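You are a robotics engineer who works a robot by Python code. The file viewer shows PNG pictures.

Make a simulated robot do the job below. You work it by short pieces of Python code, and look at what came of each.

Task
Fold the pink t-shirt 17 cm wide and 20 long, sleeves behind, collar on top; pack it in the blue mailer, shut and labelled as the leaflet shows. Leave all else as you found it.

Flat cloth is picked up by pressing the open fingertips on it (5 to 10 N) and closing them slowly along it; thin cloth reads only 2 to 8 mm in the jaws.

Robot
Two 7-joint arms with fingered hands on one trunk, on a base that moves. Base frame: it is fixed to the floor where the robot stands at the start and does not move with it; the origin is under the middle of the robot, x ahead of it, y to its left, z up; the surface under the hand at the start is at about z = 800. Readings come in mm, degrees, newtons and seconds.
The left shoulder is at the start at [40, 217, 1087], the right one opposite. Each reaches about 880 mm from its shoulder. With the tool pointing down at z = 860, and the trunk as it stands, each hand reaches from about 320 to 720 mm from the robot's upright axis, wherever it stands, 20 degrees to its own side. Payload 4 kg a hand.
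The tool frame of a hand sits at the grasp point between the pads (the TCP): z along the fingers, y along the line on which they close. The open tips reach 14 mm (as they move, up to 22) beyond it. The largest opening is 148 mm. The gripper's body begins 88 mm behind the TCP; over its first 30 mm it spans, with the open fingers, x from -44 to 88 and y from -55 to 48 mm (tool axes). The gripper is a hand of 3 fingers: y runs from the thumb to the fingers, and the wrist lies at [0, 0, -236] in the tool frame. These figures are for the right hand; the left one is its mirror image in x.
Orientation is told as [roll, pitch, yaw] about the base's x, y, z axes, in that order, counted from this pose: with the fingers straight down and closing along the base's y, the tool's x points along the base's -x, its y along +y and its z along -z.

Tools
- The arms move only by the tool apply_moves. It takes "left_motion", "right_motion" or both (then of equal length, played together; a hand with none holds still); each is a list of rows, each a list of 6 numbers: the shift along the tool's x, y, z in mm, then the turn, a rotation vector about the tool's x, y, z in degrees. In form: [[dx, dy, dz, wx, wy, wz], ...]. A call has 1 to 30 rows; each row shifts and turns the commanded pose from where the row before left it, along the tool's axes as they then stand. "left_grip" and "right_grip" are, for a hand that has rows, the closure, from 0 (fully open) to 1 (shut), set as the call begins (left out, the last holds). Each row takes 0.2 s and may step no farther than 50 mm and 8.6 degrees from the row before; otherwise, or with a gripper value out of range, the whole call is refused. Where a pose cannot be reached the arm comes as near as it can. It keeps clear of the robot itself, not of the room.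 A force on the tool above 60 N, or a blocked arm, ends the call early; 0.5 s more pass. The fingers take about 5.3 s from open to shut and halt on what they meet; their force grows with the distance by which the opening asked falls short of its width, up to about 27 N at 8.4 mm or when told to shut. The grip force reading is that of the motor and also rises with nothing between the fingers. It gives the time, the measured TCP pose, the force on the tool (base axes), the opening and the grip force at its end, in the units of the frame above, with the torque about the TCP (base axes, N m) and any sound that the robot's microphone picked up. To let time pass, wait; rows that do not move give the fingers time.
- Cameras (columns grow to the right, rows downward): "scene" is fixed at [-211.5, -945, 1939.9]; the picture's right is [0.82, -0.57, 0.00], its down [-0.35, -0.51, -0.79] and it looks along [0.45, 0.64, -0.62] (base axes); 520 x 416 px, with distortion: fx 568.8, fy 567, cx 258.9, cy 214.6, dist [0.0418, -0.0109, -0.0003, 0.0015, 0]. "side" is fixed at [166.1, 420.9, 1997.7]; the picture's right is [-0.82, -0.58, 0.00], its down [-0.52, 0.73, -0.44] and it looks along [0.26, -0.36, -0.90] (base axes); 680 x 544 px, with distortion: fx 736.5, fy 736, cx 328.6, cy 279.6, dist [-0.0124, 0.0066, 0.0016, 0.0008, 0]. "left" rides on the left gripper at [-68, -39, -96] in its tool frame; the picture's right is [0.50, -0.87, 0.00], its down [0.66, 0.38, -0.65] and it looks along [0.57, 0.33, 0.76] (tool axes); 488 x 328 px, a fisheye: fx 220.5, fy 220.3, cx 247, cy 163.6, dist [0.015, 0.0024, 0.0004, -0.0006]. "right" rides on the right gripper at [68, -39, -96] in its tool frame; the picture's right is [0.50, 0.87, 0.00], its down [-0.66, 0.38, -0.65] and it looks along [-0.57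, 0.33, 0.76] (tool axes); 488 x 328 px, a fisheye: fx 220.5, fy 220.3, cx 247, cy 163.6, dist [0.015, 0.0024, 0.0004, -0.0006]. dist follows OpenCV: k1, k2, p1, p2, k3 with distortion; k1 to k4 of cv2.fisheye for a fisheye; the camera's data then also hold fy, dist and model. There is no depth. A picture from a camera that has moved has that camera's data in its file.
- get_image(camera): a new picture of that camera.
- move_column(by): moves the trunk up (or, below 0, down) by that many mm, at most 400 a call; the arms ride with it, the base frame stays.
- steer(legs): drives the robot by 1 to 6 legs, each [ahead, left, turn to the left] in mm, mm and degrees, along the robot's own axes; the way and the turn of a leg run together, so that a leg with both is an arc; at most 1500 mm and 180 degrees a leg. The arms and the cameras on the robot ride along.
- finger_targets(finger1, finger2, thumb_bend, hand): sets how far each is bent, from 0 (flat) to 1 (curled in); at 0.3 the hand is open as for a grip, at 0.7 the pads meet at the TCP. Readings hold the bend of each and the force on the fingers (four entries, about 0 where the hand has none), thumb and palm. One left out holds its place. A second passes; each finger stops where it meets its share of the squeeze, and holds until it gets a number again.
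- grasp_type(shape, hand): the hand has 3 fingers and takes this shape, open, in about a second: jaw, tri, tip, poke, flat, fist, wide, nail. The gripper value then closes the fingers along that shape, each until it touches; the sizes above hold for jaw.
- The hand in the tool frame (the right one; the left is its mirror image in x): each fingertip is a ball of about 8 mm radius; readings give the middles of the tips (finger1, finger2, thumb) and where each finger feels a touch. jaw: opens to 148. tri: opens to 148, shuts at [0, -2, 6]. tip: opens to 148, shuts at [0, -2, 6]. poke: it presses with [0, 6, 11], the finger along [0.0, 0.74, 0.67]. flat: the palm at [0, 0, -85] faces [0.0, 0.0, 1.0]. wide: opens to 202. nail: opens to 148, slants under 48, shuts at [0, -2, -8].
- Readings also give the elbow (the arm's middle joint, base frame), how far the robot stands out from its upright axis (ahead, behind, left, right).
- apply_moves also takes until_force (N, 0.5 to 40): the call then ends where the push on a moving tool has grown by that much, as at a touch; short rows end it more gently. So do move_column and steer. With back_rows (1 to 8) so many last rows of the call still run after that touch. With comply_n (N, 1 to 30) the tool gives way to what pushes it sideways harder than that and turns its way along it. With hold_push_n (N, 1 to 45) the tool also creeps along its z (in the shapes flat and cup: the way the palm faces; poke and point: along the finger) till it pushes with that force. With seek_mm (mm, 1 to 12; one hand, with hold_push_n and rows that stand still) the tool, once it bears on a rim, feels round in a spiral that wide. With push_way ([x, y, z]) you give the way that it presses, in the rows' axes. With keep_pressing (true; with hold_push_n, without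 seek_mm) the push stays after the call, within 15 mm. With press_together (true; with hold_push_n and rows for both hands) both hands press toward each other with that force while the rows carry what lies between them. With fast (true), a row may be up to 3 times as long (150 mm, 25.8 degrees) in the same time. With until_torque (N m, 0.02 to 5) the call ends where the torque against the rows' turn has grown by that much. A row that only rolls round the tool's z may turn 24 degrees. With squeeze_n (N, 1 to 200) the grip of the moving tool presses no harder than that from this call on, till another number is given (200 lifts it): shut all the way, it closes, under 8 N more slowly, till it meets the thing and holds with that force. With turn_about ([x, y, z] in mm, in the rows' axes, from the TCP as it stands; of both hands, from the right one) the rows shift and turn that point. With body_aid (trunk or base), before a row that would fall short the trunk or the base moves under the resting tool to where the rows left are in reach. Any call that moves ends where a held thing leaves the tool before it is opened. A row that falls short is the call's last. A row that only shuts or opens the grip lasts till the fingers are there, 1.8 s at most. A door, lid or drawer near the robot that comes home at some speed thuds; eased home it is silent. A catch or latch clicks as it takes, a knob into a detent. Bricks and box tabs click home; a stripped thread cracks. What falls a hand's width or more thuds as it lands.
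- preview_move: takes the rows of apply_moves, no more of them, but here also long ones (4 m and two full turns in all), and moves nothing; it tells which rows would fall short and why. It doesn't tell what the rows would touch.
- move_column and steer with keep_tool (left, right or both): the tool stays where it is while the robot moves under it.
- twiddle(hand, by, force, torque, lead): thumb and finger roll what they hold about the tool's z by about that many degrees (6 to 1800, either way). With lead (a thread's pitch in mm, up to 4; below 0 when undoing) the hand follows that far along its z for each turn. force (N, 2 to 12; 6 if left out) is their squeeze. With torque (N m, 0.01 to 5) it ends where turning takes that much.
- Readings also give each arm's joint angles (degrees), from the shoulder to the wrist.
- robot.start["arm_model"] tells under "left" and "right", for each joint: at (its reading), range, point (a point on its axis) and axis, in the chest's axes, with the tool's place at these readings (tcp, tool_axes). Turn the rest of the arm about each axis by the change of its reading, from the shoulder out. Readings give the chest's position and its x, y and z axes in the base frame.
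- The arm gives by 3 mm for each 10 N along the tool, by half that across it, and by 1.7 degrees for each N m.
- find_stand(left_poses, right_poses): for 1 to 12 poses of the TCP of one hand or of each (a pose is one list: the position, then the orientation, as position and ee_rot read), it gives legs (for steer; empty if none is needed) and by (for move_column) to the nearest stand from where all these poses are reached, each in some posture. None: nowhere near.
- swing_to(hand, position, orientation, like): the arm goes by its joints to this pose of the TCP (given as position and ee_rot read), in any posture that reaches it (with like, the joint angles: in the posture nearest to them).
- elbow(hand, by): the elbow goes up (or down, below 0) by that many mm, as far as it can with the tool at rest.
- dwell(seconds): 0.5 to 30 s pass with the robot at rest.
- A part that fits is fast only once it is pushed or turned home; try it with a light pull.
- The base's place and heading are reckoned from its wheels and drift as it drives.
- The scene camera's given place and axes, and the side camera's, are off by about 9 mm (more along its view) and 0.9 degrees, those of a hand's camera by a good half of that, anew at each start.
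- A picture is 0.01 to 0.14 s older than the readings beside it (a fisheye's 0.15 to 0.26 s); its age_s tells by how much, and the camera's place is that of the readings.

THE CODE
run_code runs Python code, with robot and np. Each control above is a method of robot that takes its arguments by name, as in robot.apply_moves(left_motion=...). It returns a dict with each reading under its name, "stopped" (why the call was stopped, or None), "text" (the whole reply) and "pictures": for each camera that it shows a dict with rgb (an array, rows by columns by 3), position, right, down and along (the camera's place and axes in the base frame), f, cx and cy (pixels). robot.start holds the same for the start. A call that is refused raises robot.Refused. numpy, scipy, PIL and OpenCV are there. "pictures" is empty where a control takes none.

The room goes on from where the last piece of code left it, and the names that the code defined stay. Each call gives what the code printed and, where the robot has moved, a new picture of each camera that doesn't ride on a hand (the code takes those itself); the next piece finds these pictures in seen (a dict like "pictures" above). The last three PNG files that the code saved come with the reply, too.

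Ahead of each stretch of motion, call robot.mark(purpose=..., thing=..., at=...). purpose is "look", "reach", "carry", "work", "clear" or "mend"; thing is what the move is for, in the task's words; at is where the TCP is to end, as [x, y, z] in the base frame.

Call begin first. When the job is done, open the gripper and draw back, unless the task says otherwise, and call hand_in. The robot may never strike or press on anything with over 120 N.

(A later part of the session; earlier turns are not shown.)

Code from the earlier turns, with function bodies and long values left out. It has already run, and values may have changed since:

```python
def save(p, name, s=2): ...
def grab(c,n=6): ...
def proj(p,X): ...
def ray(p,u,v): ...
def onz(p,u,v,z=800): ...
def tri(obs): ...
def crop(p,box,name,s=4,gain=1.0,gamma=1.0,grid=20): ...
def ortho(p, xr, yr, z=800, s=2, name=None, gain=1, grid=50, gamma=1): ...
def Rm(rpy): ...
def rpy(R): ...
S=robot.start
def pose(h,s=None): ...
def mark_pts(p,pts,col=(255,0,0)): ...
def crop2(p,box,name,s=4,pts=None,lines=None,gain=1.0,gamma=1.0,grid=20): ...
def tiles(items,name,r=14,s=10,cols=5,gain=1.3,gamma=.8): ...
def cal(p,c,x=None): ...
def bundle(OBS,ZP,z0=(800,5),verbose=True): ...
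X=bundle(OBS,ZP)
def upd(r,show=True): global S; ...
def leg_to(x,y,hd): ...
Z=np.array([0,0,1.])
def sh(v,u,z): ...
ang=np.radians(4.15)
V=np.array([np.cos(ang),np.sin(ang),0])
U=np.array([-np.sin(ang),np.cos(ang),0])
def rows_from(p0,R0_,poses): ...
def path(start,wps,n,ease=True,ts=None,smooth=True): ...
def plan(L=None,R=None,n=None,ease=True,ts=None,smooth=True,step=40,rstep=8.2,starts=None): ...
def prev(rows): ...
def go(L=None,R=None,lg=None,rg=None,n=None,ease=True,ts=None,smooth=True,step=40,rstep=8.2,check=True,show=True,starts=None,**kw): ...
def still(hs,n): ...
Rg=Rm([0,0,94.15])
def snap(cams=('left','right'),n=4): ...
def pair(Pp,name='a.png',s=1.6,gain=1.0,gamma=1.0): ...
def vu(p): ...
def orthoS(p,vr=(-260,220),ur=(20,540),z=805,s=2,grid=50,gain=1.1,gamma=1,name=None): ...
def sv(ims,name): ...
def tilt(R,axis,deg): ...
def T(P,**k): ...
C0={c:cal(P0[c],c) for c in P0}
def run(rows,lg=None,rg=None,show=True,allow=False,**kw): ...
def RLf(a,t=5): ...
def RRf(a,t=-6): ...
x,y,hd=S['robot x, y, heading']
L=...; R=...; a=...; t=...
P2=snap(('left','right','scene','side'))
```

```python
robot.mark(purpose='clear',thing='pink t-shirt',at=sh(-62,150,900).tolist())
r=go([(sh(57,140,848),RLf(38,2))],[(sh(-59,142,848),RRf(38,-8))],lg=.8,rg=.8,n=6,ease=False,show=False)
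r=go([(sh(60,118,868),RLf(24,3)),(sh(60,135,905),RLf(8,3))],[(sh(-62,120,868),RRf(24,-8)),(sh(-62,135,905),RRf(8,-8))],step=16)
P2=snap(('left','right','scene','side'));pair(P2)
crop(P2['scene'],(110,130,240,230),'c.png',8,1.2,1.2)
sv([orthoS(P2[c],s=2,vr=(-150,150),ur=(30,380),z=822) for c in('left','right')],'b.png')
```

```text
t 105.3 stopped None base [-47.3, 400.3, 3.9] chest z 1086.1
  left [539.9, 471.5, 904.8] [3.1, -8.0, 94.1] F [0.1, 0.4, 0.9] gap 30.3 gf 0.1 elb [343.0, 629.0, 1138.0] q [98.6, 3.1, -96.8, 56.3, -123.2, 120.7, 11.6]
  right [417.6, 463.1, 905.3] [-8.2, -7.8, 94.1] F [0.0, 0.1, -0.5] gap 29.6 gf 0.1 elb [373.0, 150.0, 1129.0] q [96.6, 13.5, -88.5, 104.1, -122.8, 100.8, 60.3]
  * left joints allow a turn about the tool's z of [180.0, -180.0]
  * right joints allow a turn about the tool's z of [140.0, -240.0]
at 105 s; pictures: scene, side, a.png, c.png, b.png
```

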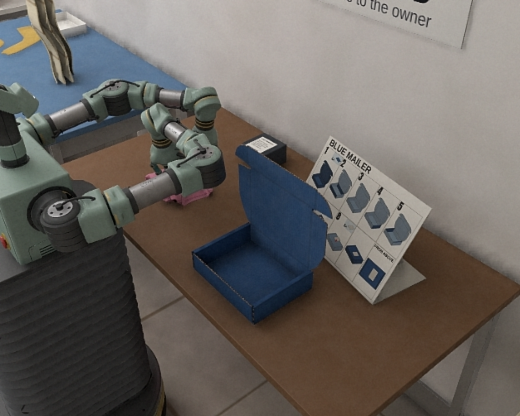

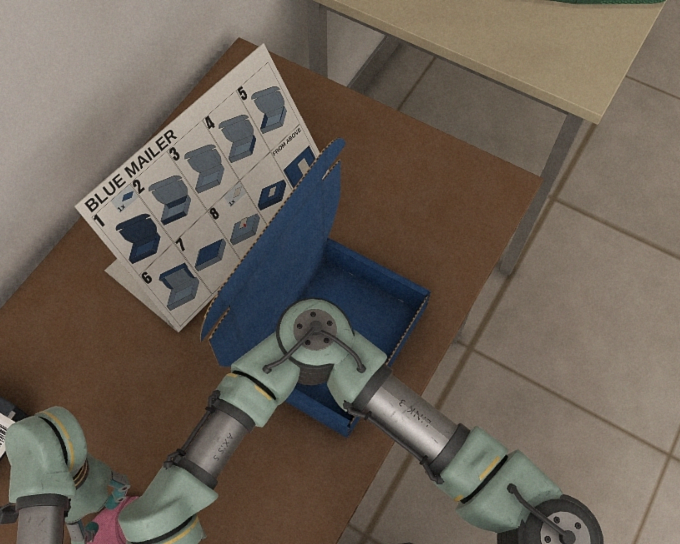

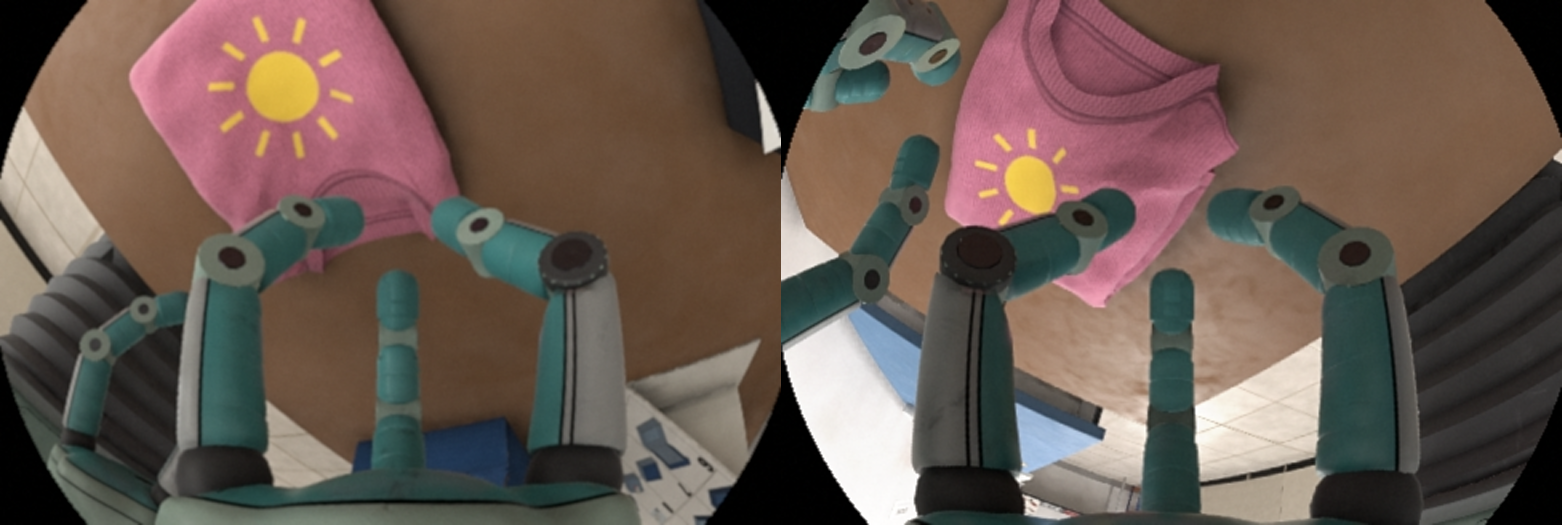

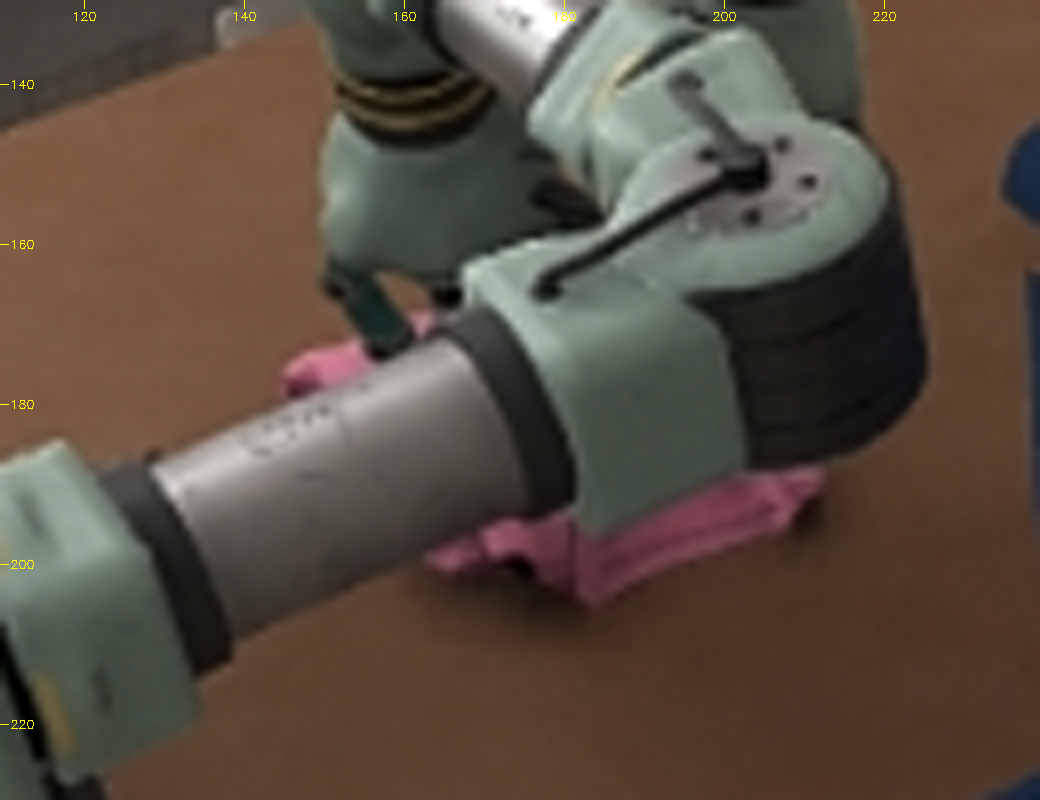

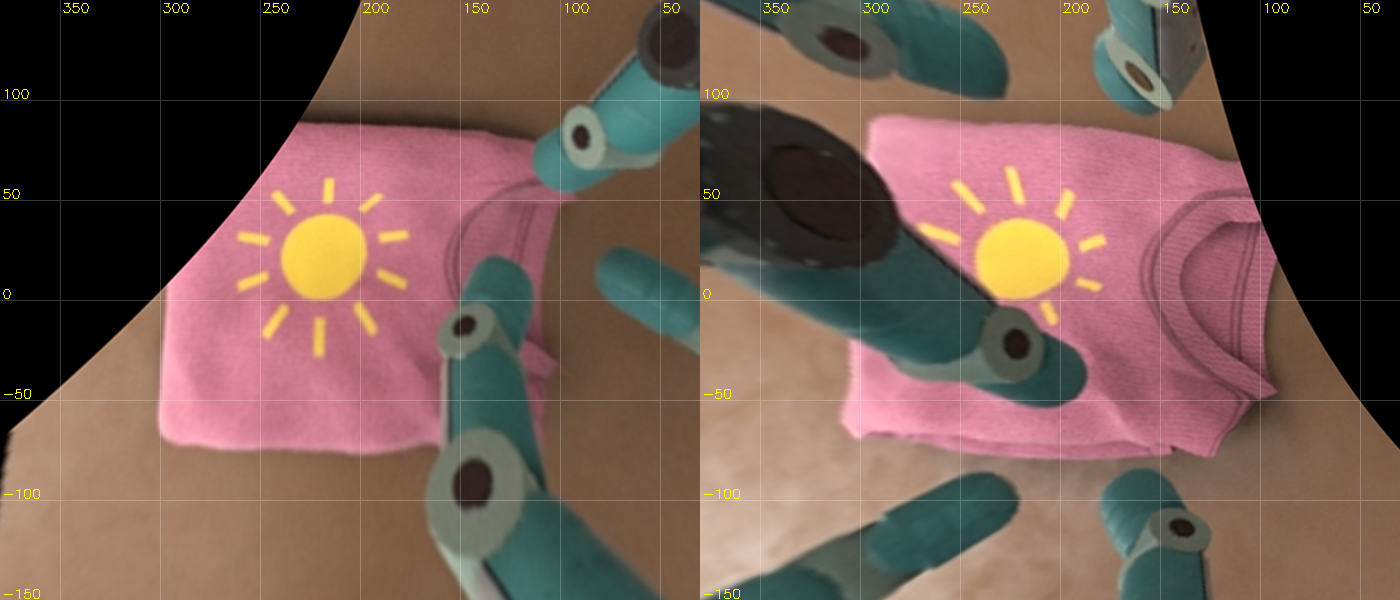

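```python
P5=P2
print('sun',T(P5,left=(177,54.5),right=(155.5,115.5)))
Ry=Rm([0,0,64.15])
RL=tilt(Ry,V,-6);RR=tilt(Ry,V,6)
L=[(sh(58,215,908),tilt(Rm([0,0,82]),V,-3)),(sh(14,276,895),RL),(sh(8,279,858),RL)]
R=[(sh(-58,135,905),tilt(Rm([0,0,82]),V,7)),(sh(-4,164,893),RR),(sh(4,170,858),RR)]
robot.mark(purpose='reach',thing='pink t-shirt',at=sh(4,170,822).tolist())
r=go(L,R,lg=.62,rg=.60,ts=[0,.4,.8,1],step=24)
P2=snap(('left','right','scene','side'));pair(P2)
sv([orthoS(P2[c],s=2,vr=(-150,150),ur=(30,380),z=822) for c in('left','right')],'b.png')
```

```text
sun (array([ 21.5, 218.2, 821.1]), [1.6, 1.6])
t 109.2 stopped None base [-47.3, 400.3, 3.9] chest z 1086.1
  left [476.7, 609.7, 858.1] [-3.1, 5.2, 64.2] F [0.6, 0.3, 1.2] gap 55.9 gf 0.0 elb [274.0, 833.0, 1093.0] q [91.1, 37.6, -90.0, 93.5, -118.3, 103.1, -6.1]
  right [480.8, 500.9, 858.1] [3.0, -5.1, 63.9] F [0.2, 0.0, -0.1] gap 59.6 gf 0.0 elb [375.0, 215.0, 1092.0] q [90.8, 3.3, -89.6, 74.2, -119.5, 102.5, 68.8]
  * left joints allow a turn about the tool's z of [170.0, -200.0]
  * right joints allow a turn about the tool's z of [120.0, -240.0]
at 109 s; pictures: scene, side, a.png, b.png
```

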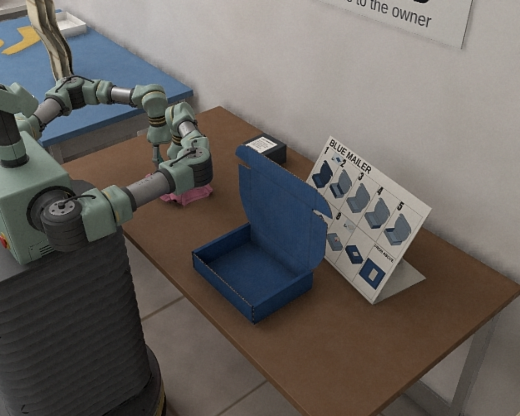

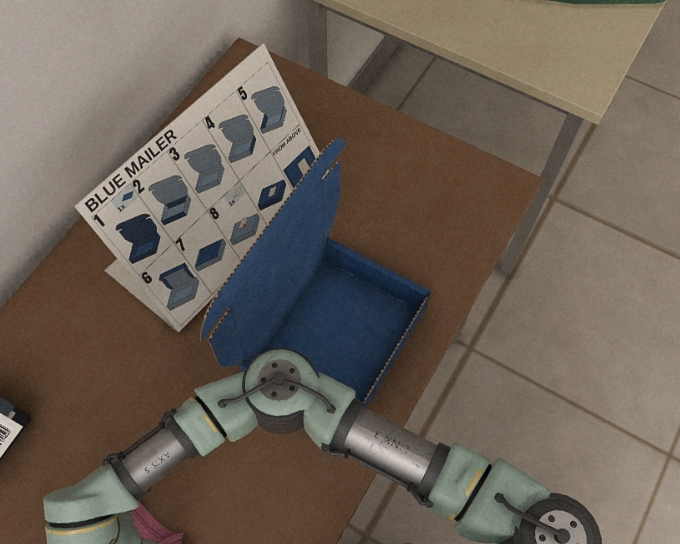

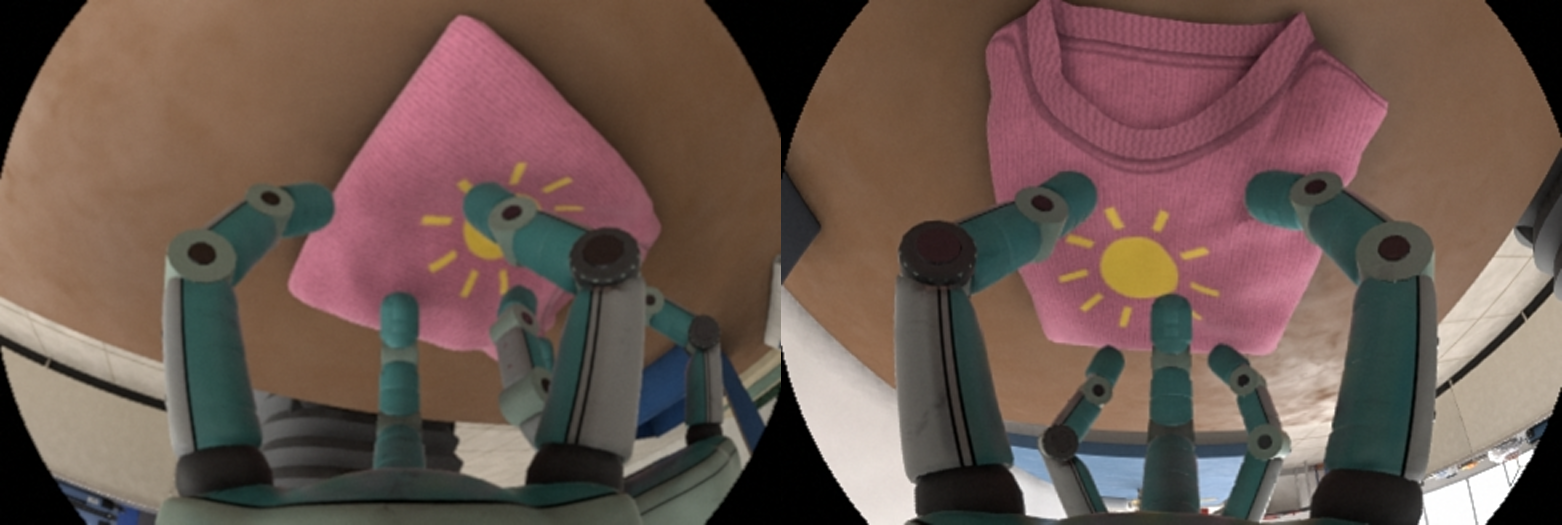

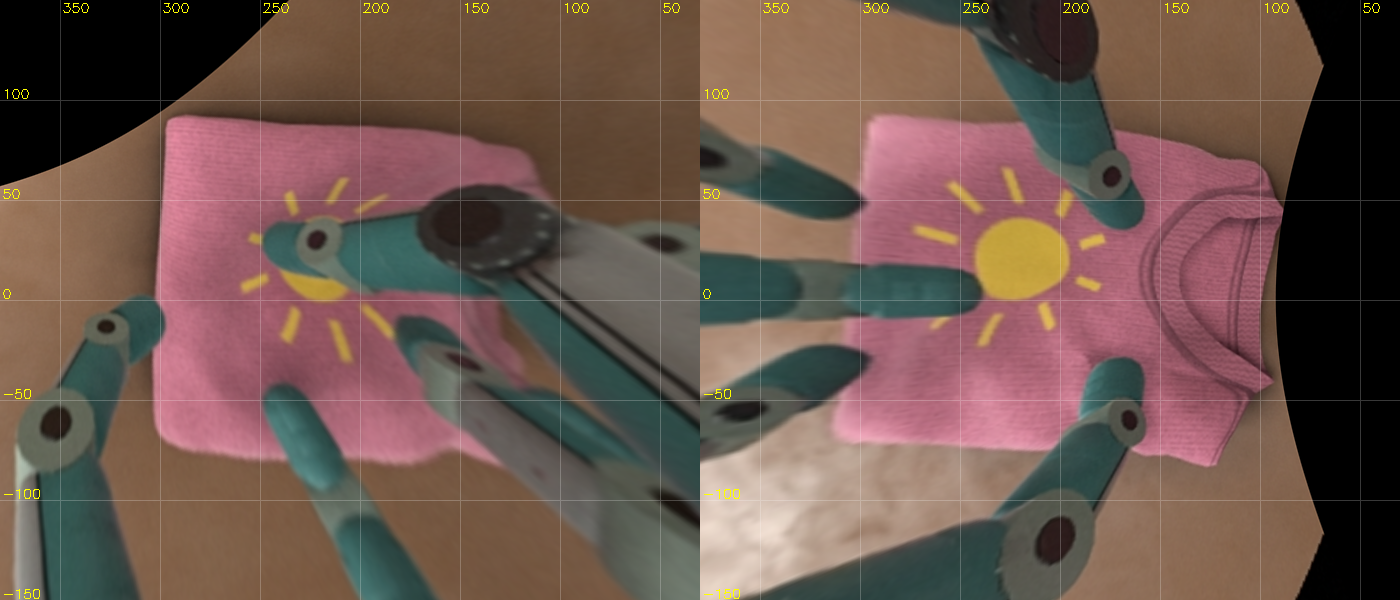

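```python
r=go([(sh(9,282,824),RL)],[(sh(4,174,826),RR)],step=14,show=False)
r=run(still(['left','right'],5),hold_push_n=8)
P2=snap();pair(P2,'b.png')
r=run(still(['left','right'],12),lg=1,rg=1,hold_push_n=8)
print(vu(S['left_position']),vu(S['right_position']),S['left_fingertips'],S['right_fingertips'])
P2=snap(('left','right','scene'));pair(P2)
crop(P2['scene'],(110,130,240,230),'c.png',8,1.2,1.2)
```

```text
t 112.2 stopped None base [-47.3, 400.3, 3.9] chest z 1086.2
  left [478.2, 612.8, 820.2] [-3.4, 5.3, 64.2] F [0.6, 0.4, 6.5] gap 55.1 gf 0.1 elb [273.0, 834.0, 1070.0] q [86.8, 37.7, -90.5, 92.5, -119.8, 99.0, -5.3]
  right [481.1, 505.9, 824.9] [3.1, -4.8, 63.8] F [-0.7, -0.6, 7.6] gap 59.2 gf 0.1 elb [374.0, 223.0, 1071.0] q [87.5, 2.2, -90.8, 72.2, -120.8, 99.9, 69.2]
  * left_mean force [0.61, 0.04, 4.05]
  * right_mean force [-0.36, -0.37, 5.69]
  * left joints allow a turn about the tool's z of [170.0, -200.0]
  * right joints allow a turn about the tool's z of [120.0, -240.0]
t 117.6 stopped None base [-47.3, 400.3, 3.9] chest z 1086.2
  left [478.5, 611.3, 819.2] [-3.4, 5.3, 64.0] F [0.3, -2.3, 8.3] gap 12.6 gf 27.0 elb [274.0, 833.0, 1069.0] q [86.7, 37.6, -90.4, 92.5, -119.8, 98.8, -5.3]
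  right [481.1, 508.0, 821.8] [2.9, -5.5, 64.0] F [1.5, 3.2, 8.6] gap 15.2 gf 26.8 elb [374.0, 222.0, 1068.0] q [87.1, 2.2, -90.7, 72.5, -121.1, 99.0, 69.6]
  * left_mean force [0.49, -2.52, 7.67]
  * right_mean force [1.46, 3.49, 8.19]
  * left joints allow a turn about the tool's z of [170.0, -200.0]
  * right joints allow a turn about the tool's z of [120.0, -240.0]
[  9.5 279.5 819.2] [  4.6 176.3 821.8] [[-4.2, 0.3, 6.0], [11.1, 2.4, 4.8], [0.2, -14.4, 4.0]] [[11.7, 9.9, 2.6], [-10.9, 7.3, 4.9], [-0.1, -8.4, 3.0]]
at 118 s; pictures: scene, side, b.png, a.png, c.png
```

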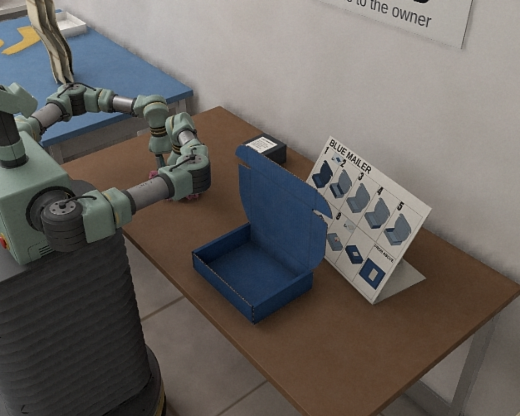

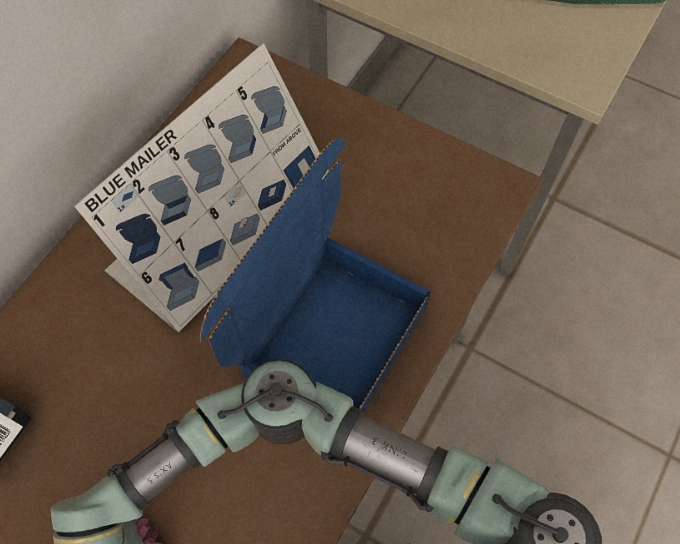

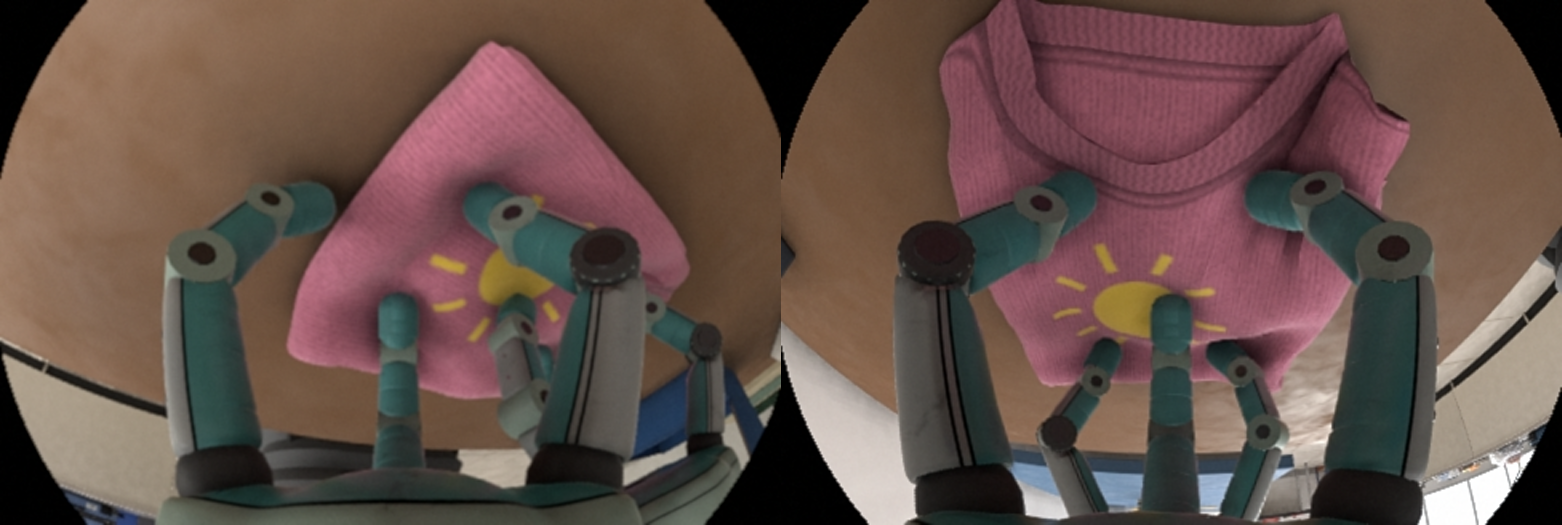

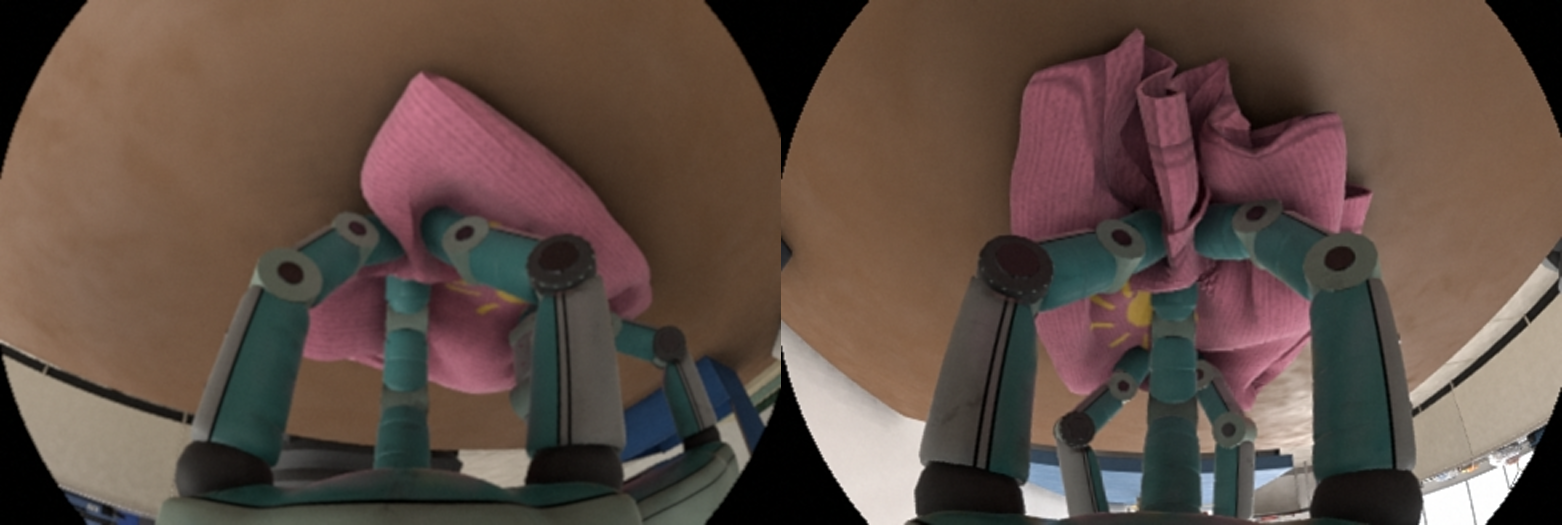

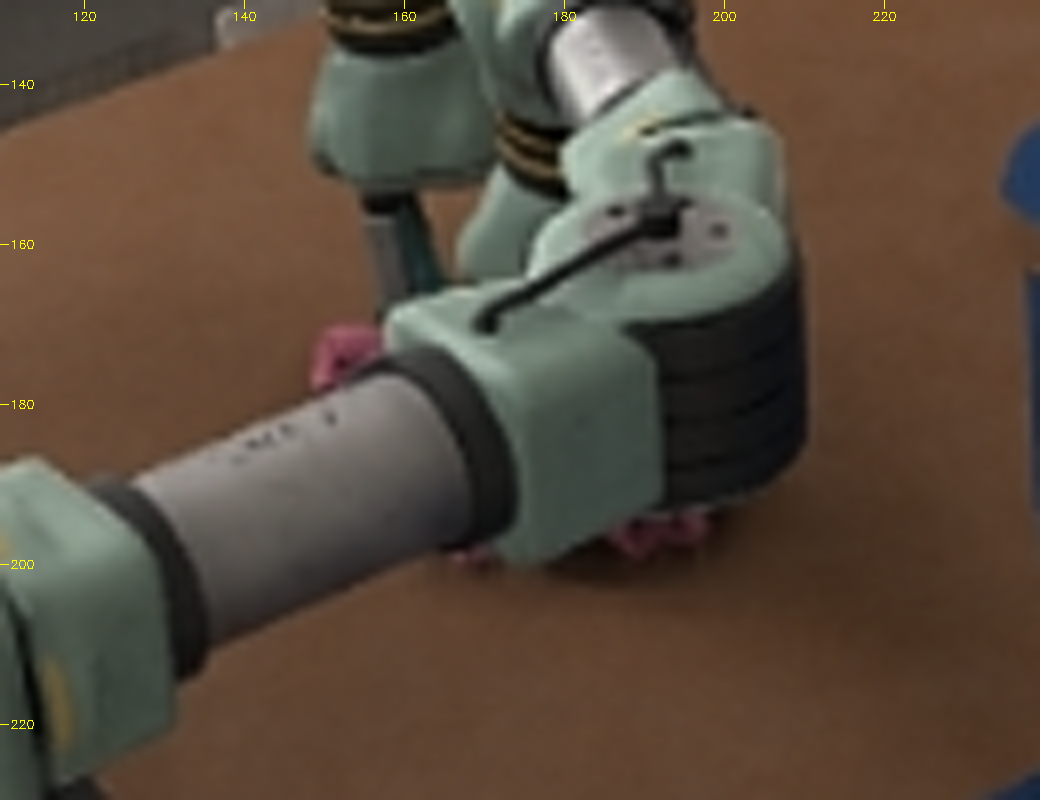

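```python
pl,Rl=pose('left');pr,Rr=pose('right')
RLc=tilt(Rl,U,-7);RRc=tilt(Rr,U,-7)
robot.mark(purpose='carry',thing='pink t-shirt',at=sh(-82,-322,825).tolist())
L=[(pl+40*Z-8*V,Rl),(sh(-82,200,935),RLc)];R=[(pr+38*Z-8*V,Rr),(sh(-87,97,937),RRc)]
r=go(L,R,step=18)
P2=snap(('left','right','scene','side'));pair(P2)
crop(P2['scene'],(110,110,240,230),'c.png',8,1.2,1.2)
```

```text
t 121.0 stopped None base [-47.3, 400.3, 3.9] chest z 1086.1
  left [393.1, 525.2, 930.5] [-9.0, 1.6, 63.3] F [0.5, -2.9, 0.6] gap 12.2 gf 26.4 elb [284.0, 814.0, 1132.0] q [97.6, 34.0, -84.1, 117.8, -121.2, 108.6, 19.0]
  right [395.7, 421.4, 932.6] [-2.8, -8.8, 65.1] F [0.3, 3.6, -0.5] gap 14.8 gf 27.0 elb [367.0, 115.0, 1141.0] q [98.3, 19.1, -84.8, 110.9, -121.3, 107.3, 87.3]
  * left joints allow a turn about the tool's z of [200.0, -180.0]
  * right joints allow a turn about the tool's z of [110.0, -260.0]
at 127 s; pictures: scene, side, a.png, c.png
```

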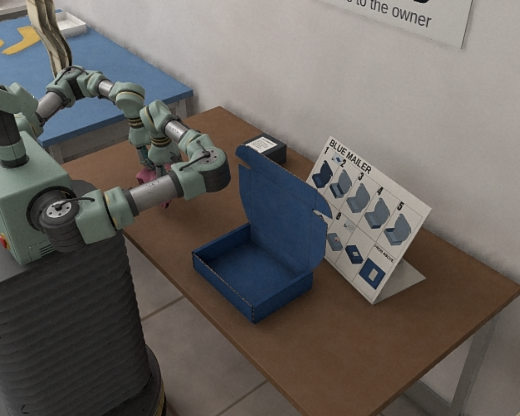

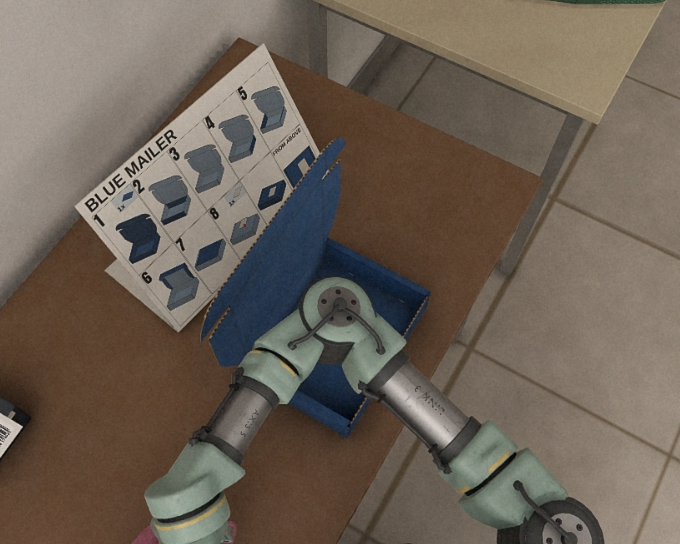

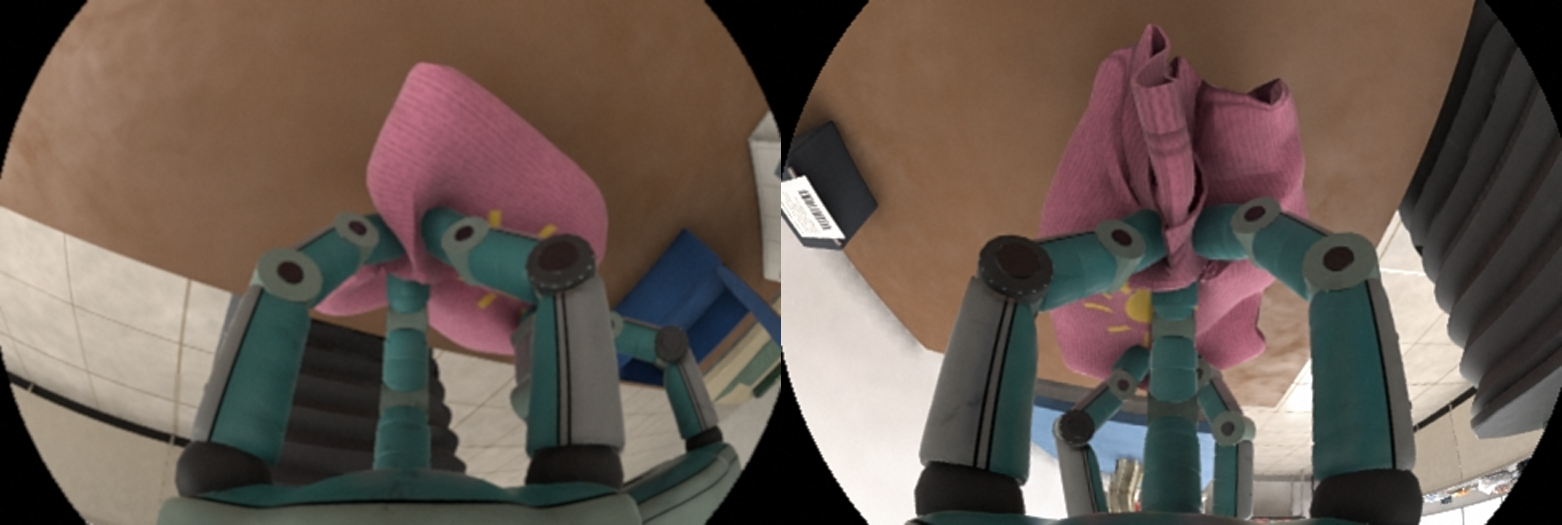

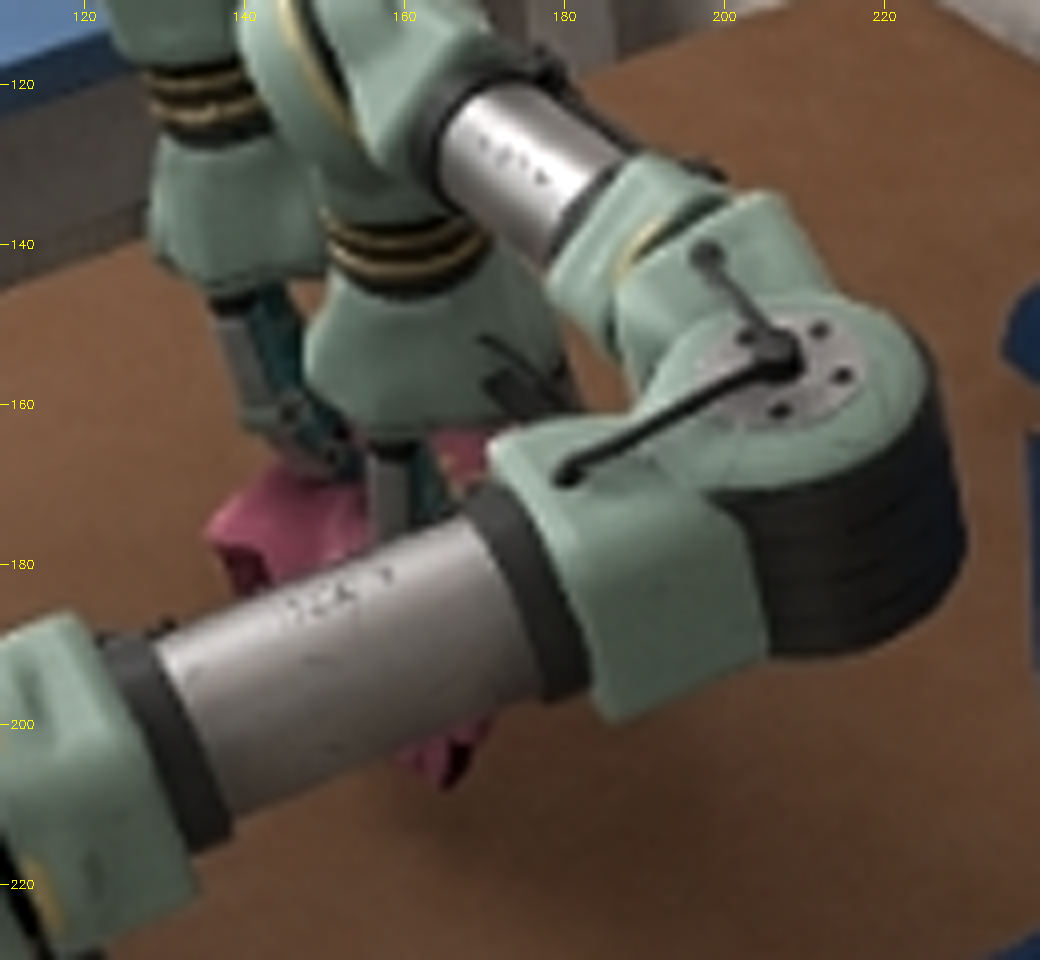

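```python
for z in(820,835,850,865,880): print(z,vu(onz(P2['scene'],165,207.5,z)))
crop(P2['right'],(140,0,350,260),'a.png',5,1.2,1.2)
print([vu(X[k]) for k in('At','Bt','Ct','Dt')] if isinstance(X,dict) else X)
```

```text
820 [-106.1  108.7  820. ]
835 [-115.3   90.9  835. ]
850 [-124.4   73.2  850. ]
865 [-133.6   55.4  865. ]
880 [-142.7   37.6  880. ]
[array([-183.8, -438.2,  866.1]), array([-183.1, -163.4,  863.4]), array([  21.6, -163.2,  861.3]), array([  19.4, -440. ,  864.1])]
at 127 s; pictures: a.png
```

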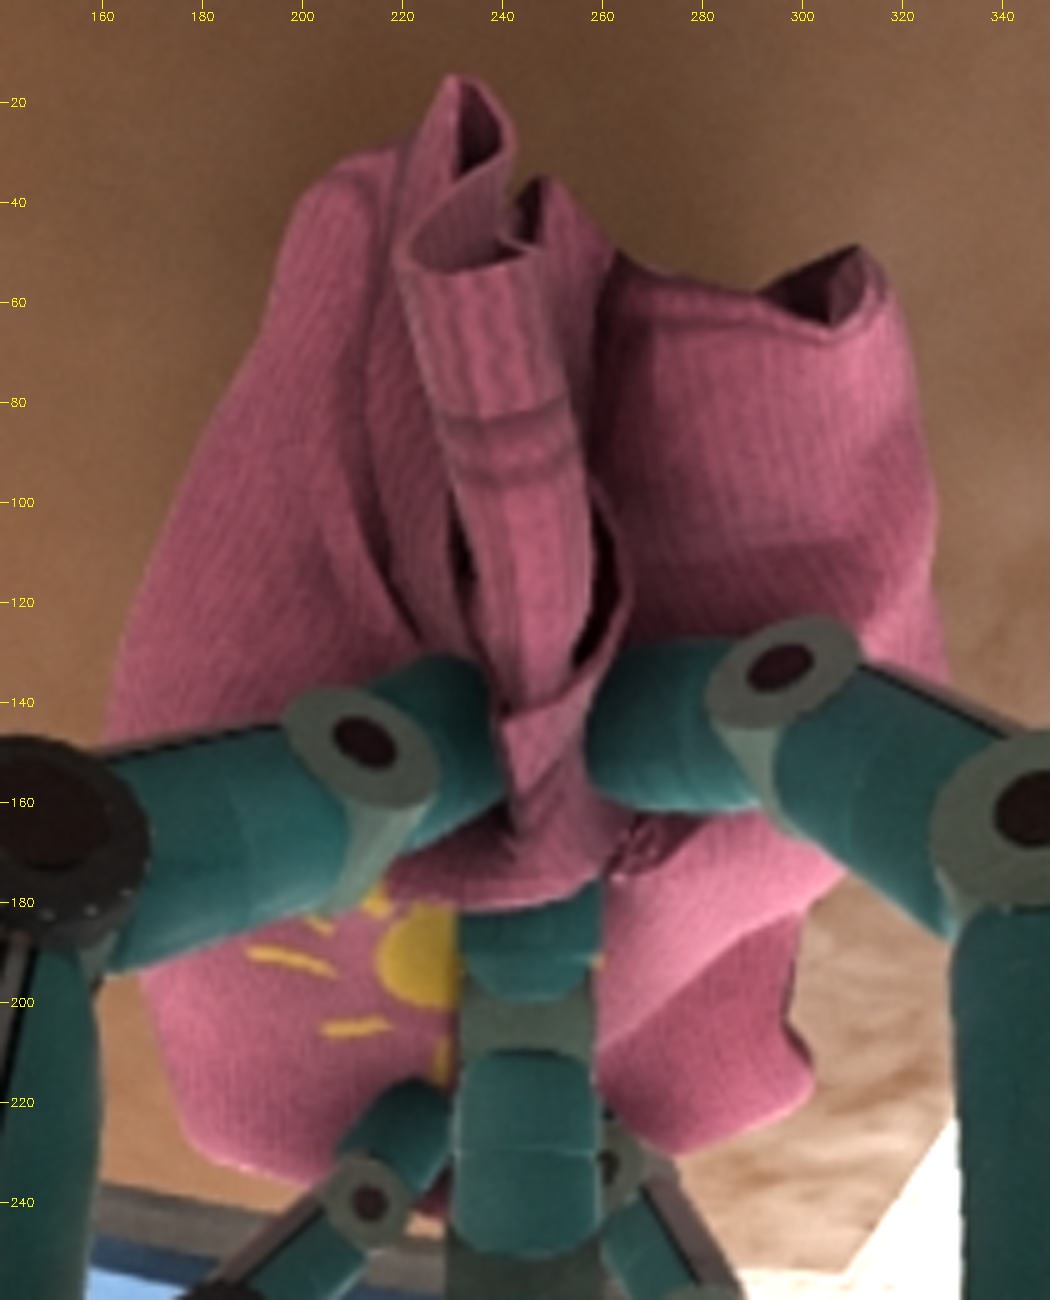

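```python
# right camera in tool frame
tr0,Rr0=pose('right',robot.start);c=C0['right']
ct=dict(c);ct['position']=Rr0.T@(c['position']-tr0)
for k in('right','down','along'): ct[k]=Rr0.T@c[k]
def onplane(p,u,v,n,d):
    D=ray(p,u,v);o=p['position'];return o+D*(d-o@n)/(D@n)
n=np.array([1.,0,0])
for lab,pts in{'open':[(245/2.5,250/2.5),(208/2.5,392/2.5),(290/2.5,745/2.5)],'gap59':[((1042-781)/1.6,204/1.6),((936-781)/1.6,246/1.6),((940-781)/1.6,470/1.6)],'shut':[((1125-781)/1.6,235/1.6),((1026-781)/1.6,265/1.6),((978-781)/1.6,470/1.6)]}.items():
    print(lab,[onplane(ct,u,v,n,10).round(0) for u,v in pts])
print(tri([(P2['right'],310,50),(P2['scene'],165,207.5)]))
```

```text
open [array([ 10., -76., -20.]), array([ 10., -64., -51.]), array([ 10., -38., -86.])]
gap59 [array([ 10., -44., -19.]), array([ 10., -60., -47.]), array([ 10., -42., -87.])]
shut [array([ 10., -20., -17.]), array([ 10., -41., -42.]), array([ 10., -37., -85.])]
(array([356.7779045 , 380.72058678, 859.7502348 ]), [3.3, 3.3])
at 127 s; pictures: none, as the robot has not moved
```

```python
pl,Rl=pose('left');pr,Rr=pose('right')
d=35*Z-25*U+25*V
r=go([(pl+d,Rl)],[(pr+d,Rr)],step=18,show=False)
tg=sh(-600,-301,0)
r=upd(robot.steer(legs=[leg_to(tg[0],tg[1],4.15)]))
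print(vu(S['left_position']),vu(S['right_position']),vu(S['robot x, y, heading']))
P6=P2=snap(('left','right','scene','side'),6);pair(P2)
bx=[sh(-183.5,-439,863),sh(-183.5,-163,863),sh(20.5,-163,863),sh(20.5,-439,863),sh(-183.5,-439,863)]
crop2(P2['left'],(0,0,488,328),'b.png',2.5,lines=[bx],gain=1.2)
crop2(P2['right'],(0,0,488,328),'c.png',2.5,lines=[bx],gain=1.2)
```

```text
t 131.7 stopped None base [-86.2, -9.0, 4.1] chest z 1086.1
  left [378.1, 96.7, 966.0] [-9.0, 1.5, 63.4] F [0.2, -4.0, 0.8] gap 12.2 gf 26.9 elb [255.0, 381.0, 1157.0] q [101.6, 28.8, -83.8, 108.9, -118.6, 110.6, 14.8]
  right [380.7, -7.1, 968.1] [-2.8, -8.8, 65.1] F [0.3, 4.0, -0.6] gap 14.8 gf 26.9 elb [316.0, -310.0, 1165.0] q [102.4, 22.2, -84.4, 106.1, -117.5, 109.0, 79.0]
[-127.9 -226.4  966. ] [-132.8 -330.2  968.1] [-598.7 -298.3    4.1]
at 132 s; pictures: scene, side, a.png, b.png, c.png
```

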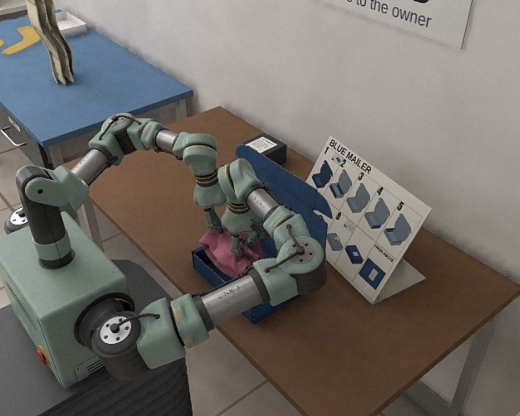

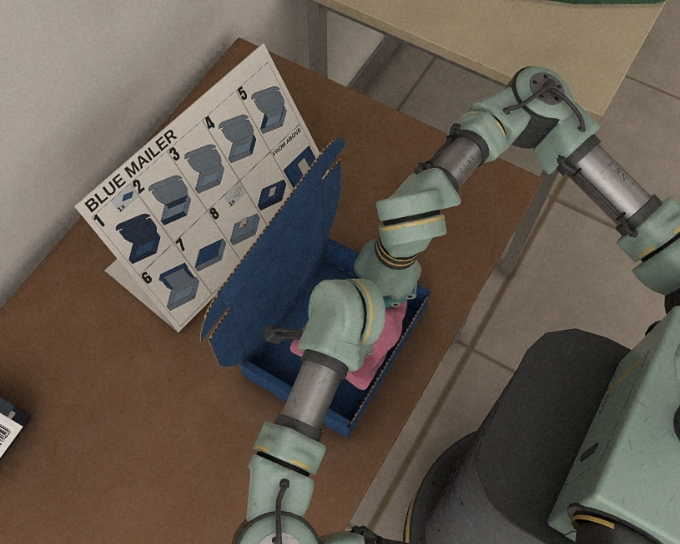

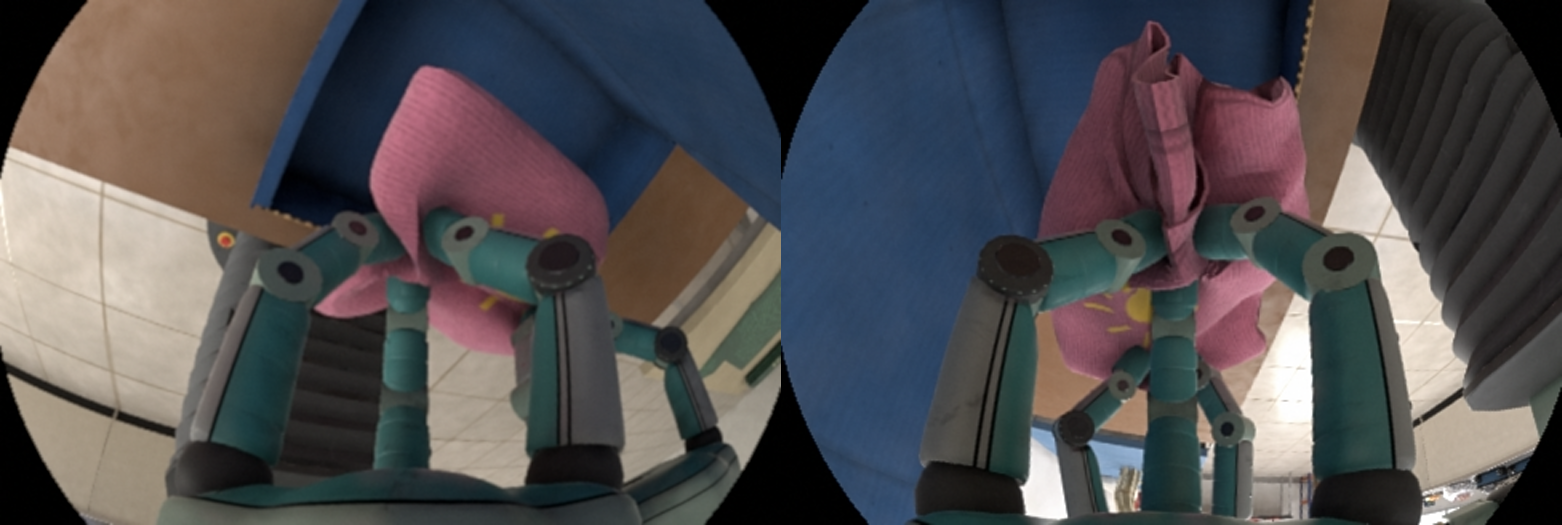

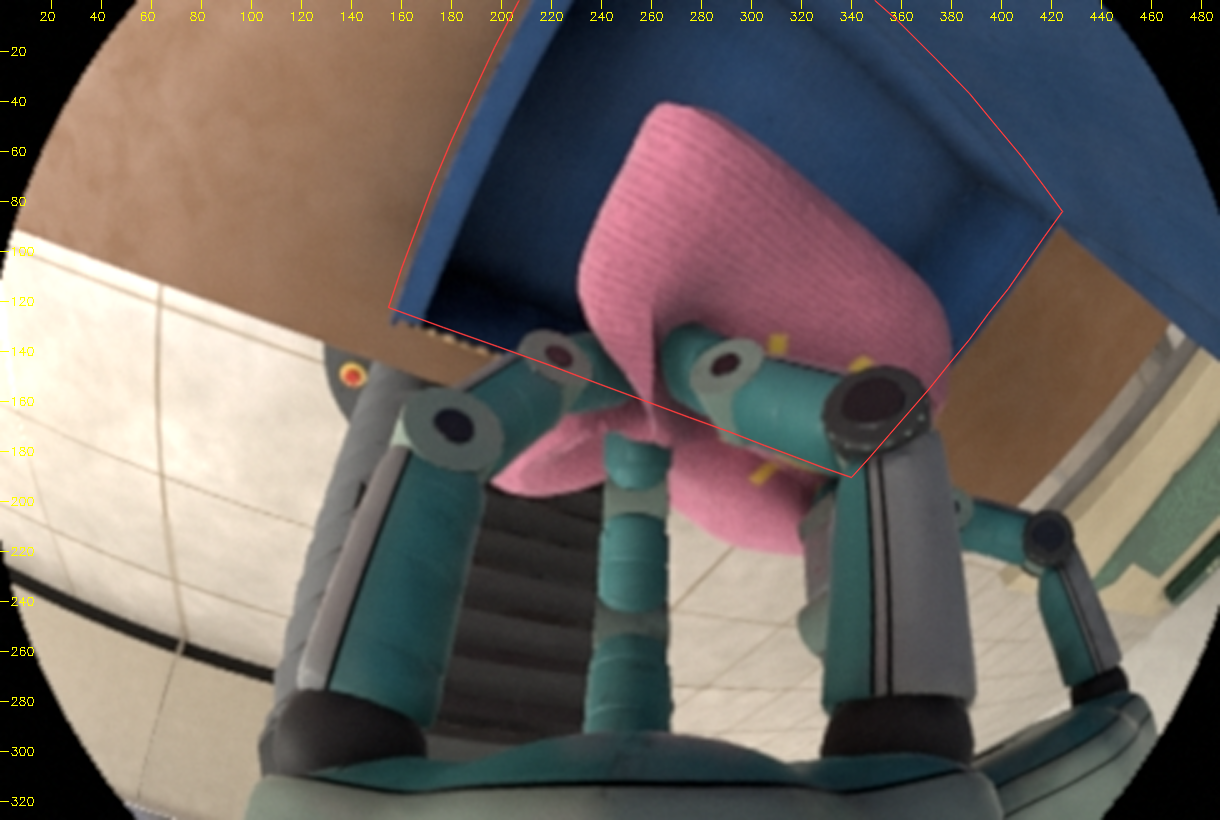

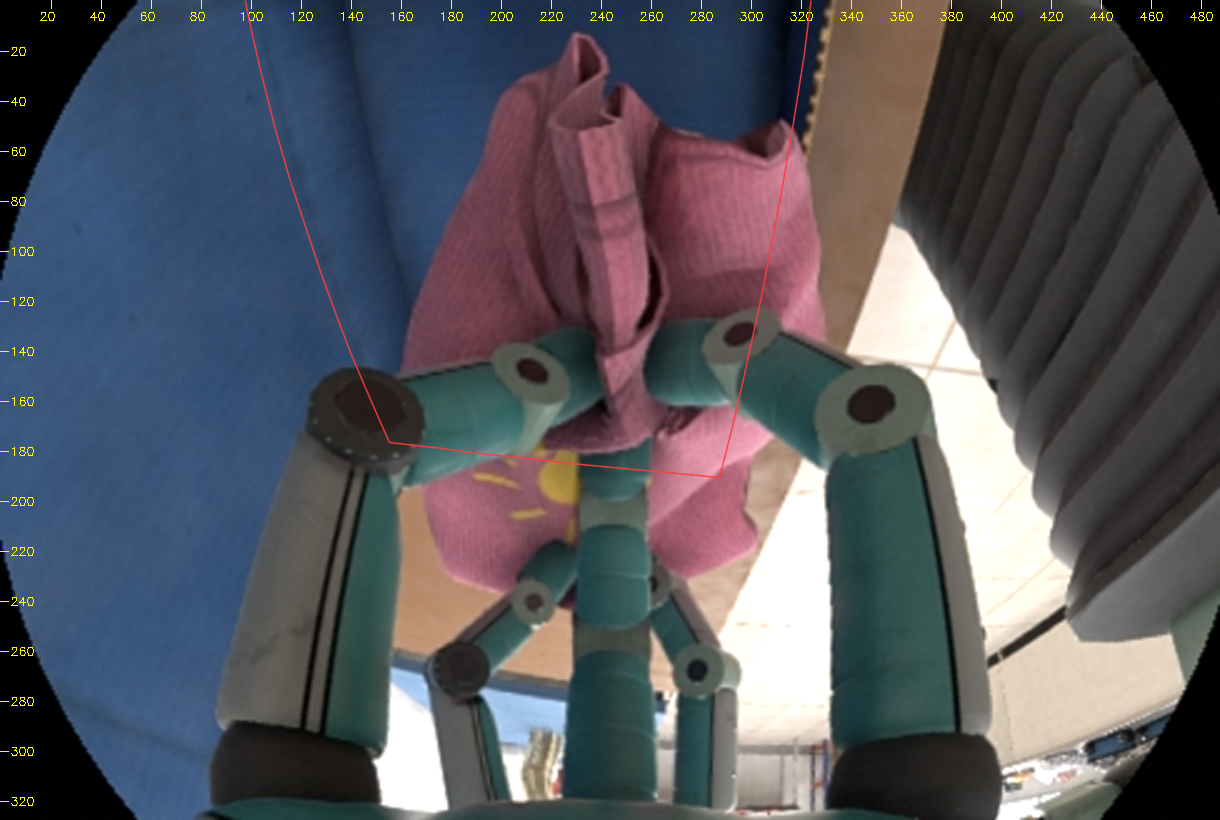

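```python
print(vu(onz(P6['left'],156.3,129.5,863)),vu(onz(P6['left'],423.5,90.5,863)))
for uv in[(212,0),(186,60),(165,108)]: print('L outer',vu(onz(P6['left'],*uv,863)))
for uv in[(228,0),(200,56),(172,122)]: print('L inner',vu(onz(P6['left'],*uv,863)))
for uv in[(331,0),(324,50)]: print('front',vu(onz(P6['right'],*uv,863)))
for uv in[(175,133),(194,139.5)]: print('front',vu(onz(P6['left'],*uv,863)))
ims=[orthoS(P6[c],s=2,vr=(-230,60),ur=(-480,-120),z=863,gain=1.8,gamma=.8) for c in('left','right')];sv(ims,'a.png')
```

```text
[-190.9 -167.   863. ] [  13.3 -445.7  863. ]
L outer [ -51.8 -166.8  863. ]
L outer [-111.  -169.6  863. ]
L outer [-163.9 -168.2  863. ]
L inner [ -45.8 -179.   863. ]
L inner [-102.5 -179.9  863. ]
L inner [-176.1 -180.1  863. ]
front [-189.1 -407.9  863. ]
front [-189.9 -363.3  863. ]
front [-187.3 -187.3  863. ]
front [-186.9 -209.1  863. ]
at 132 s; pictures: a.png
```

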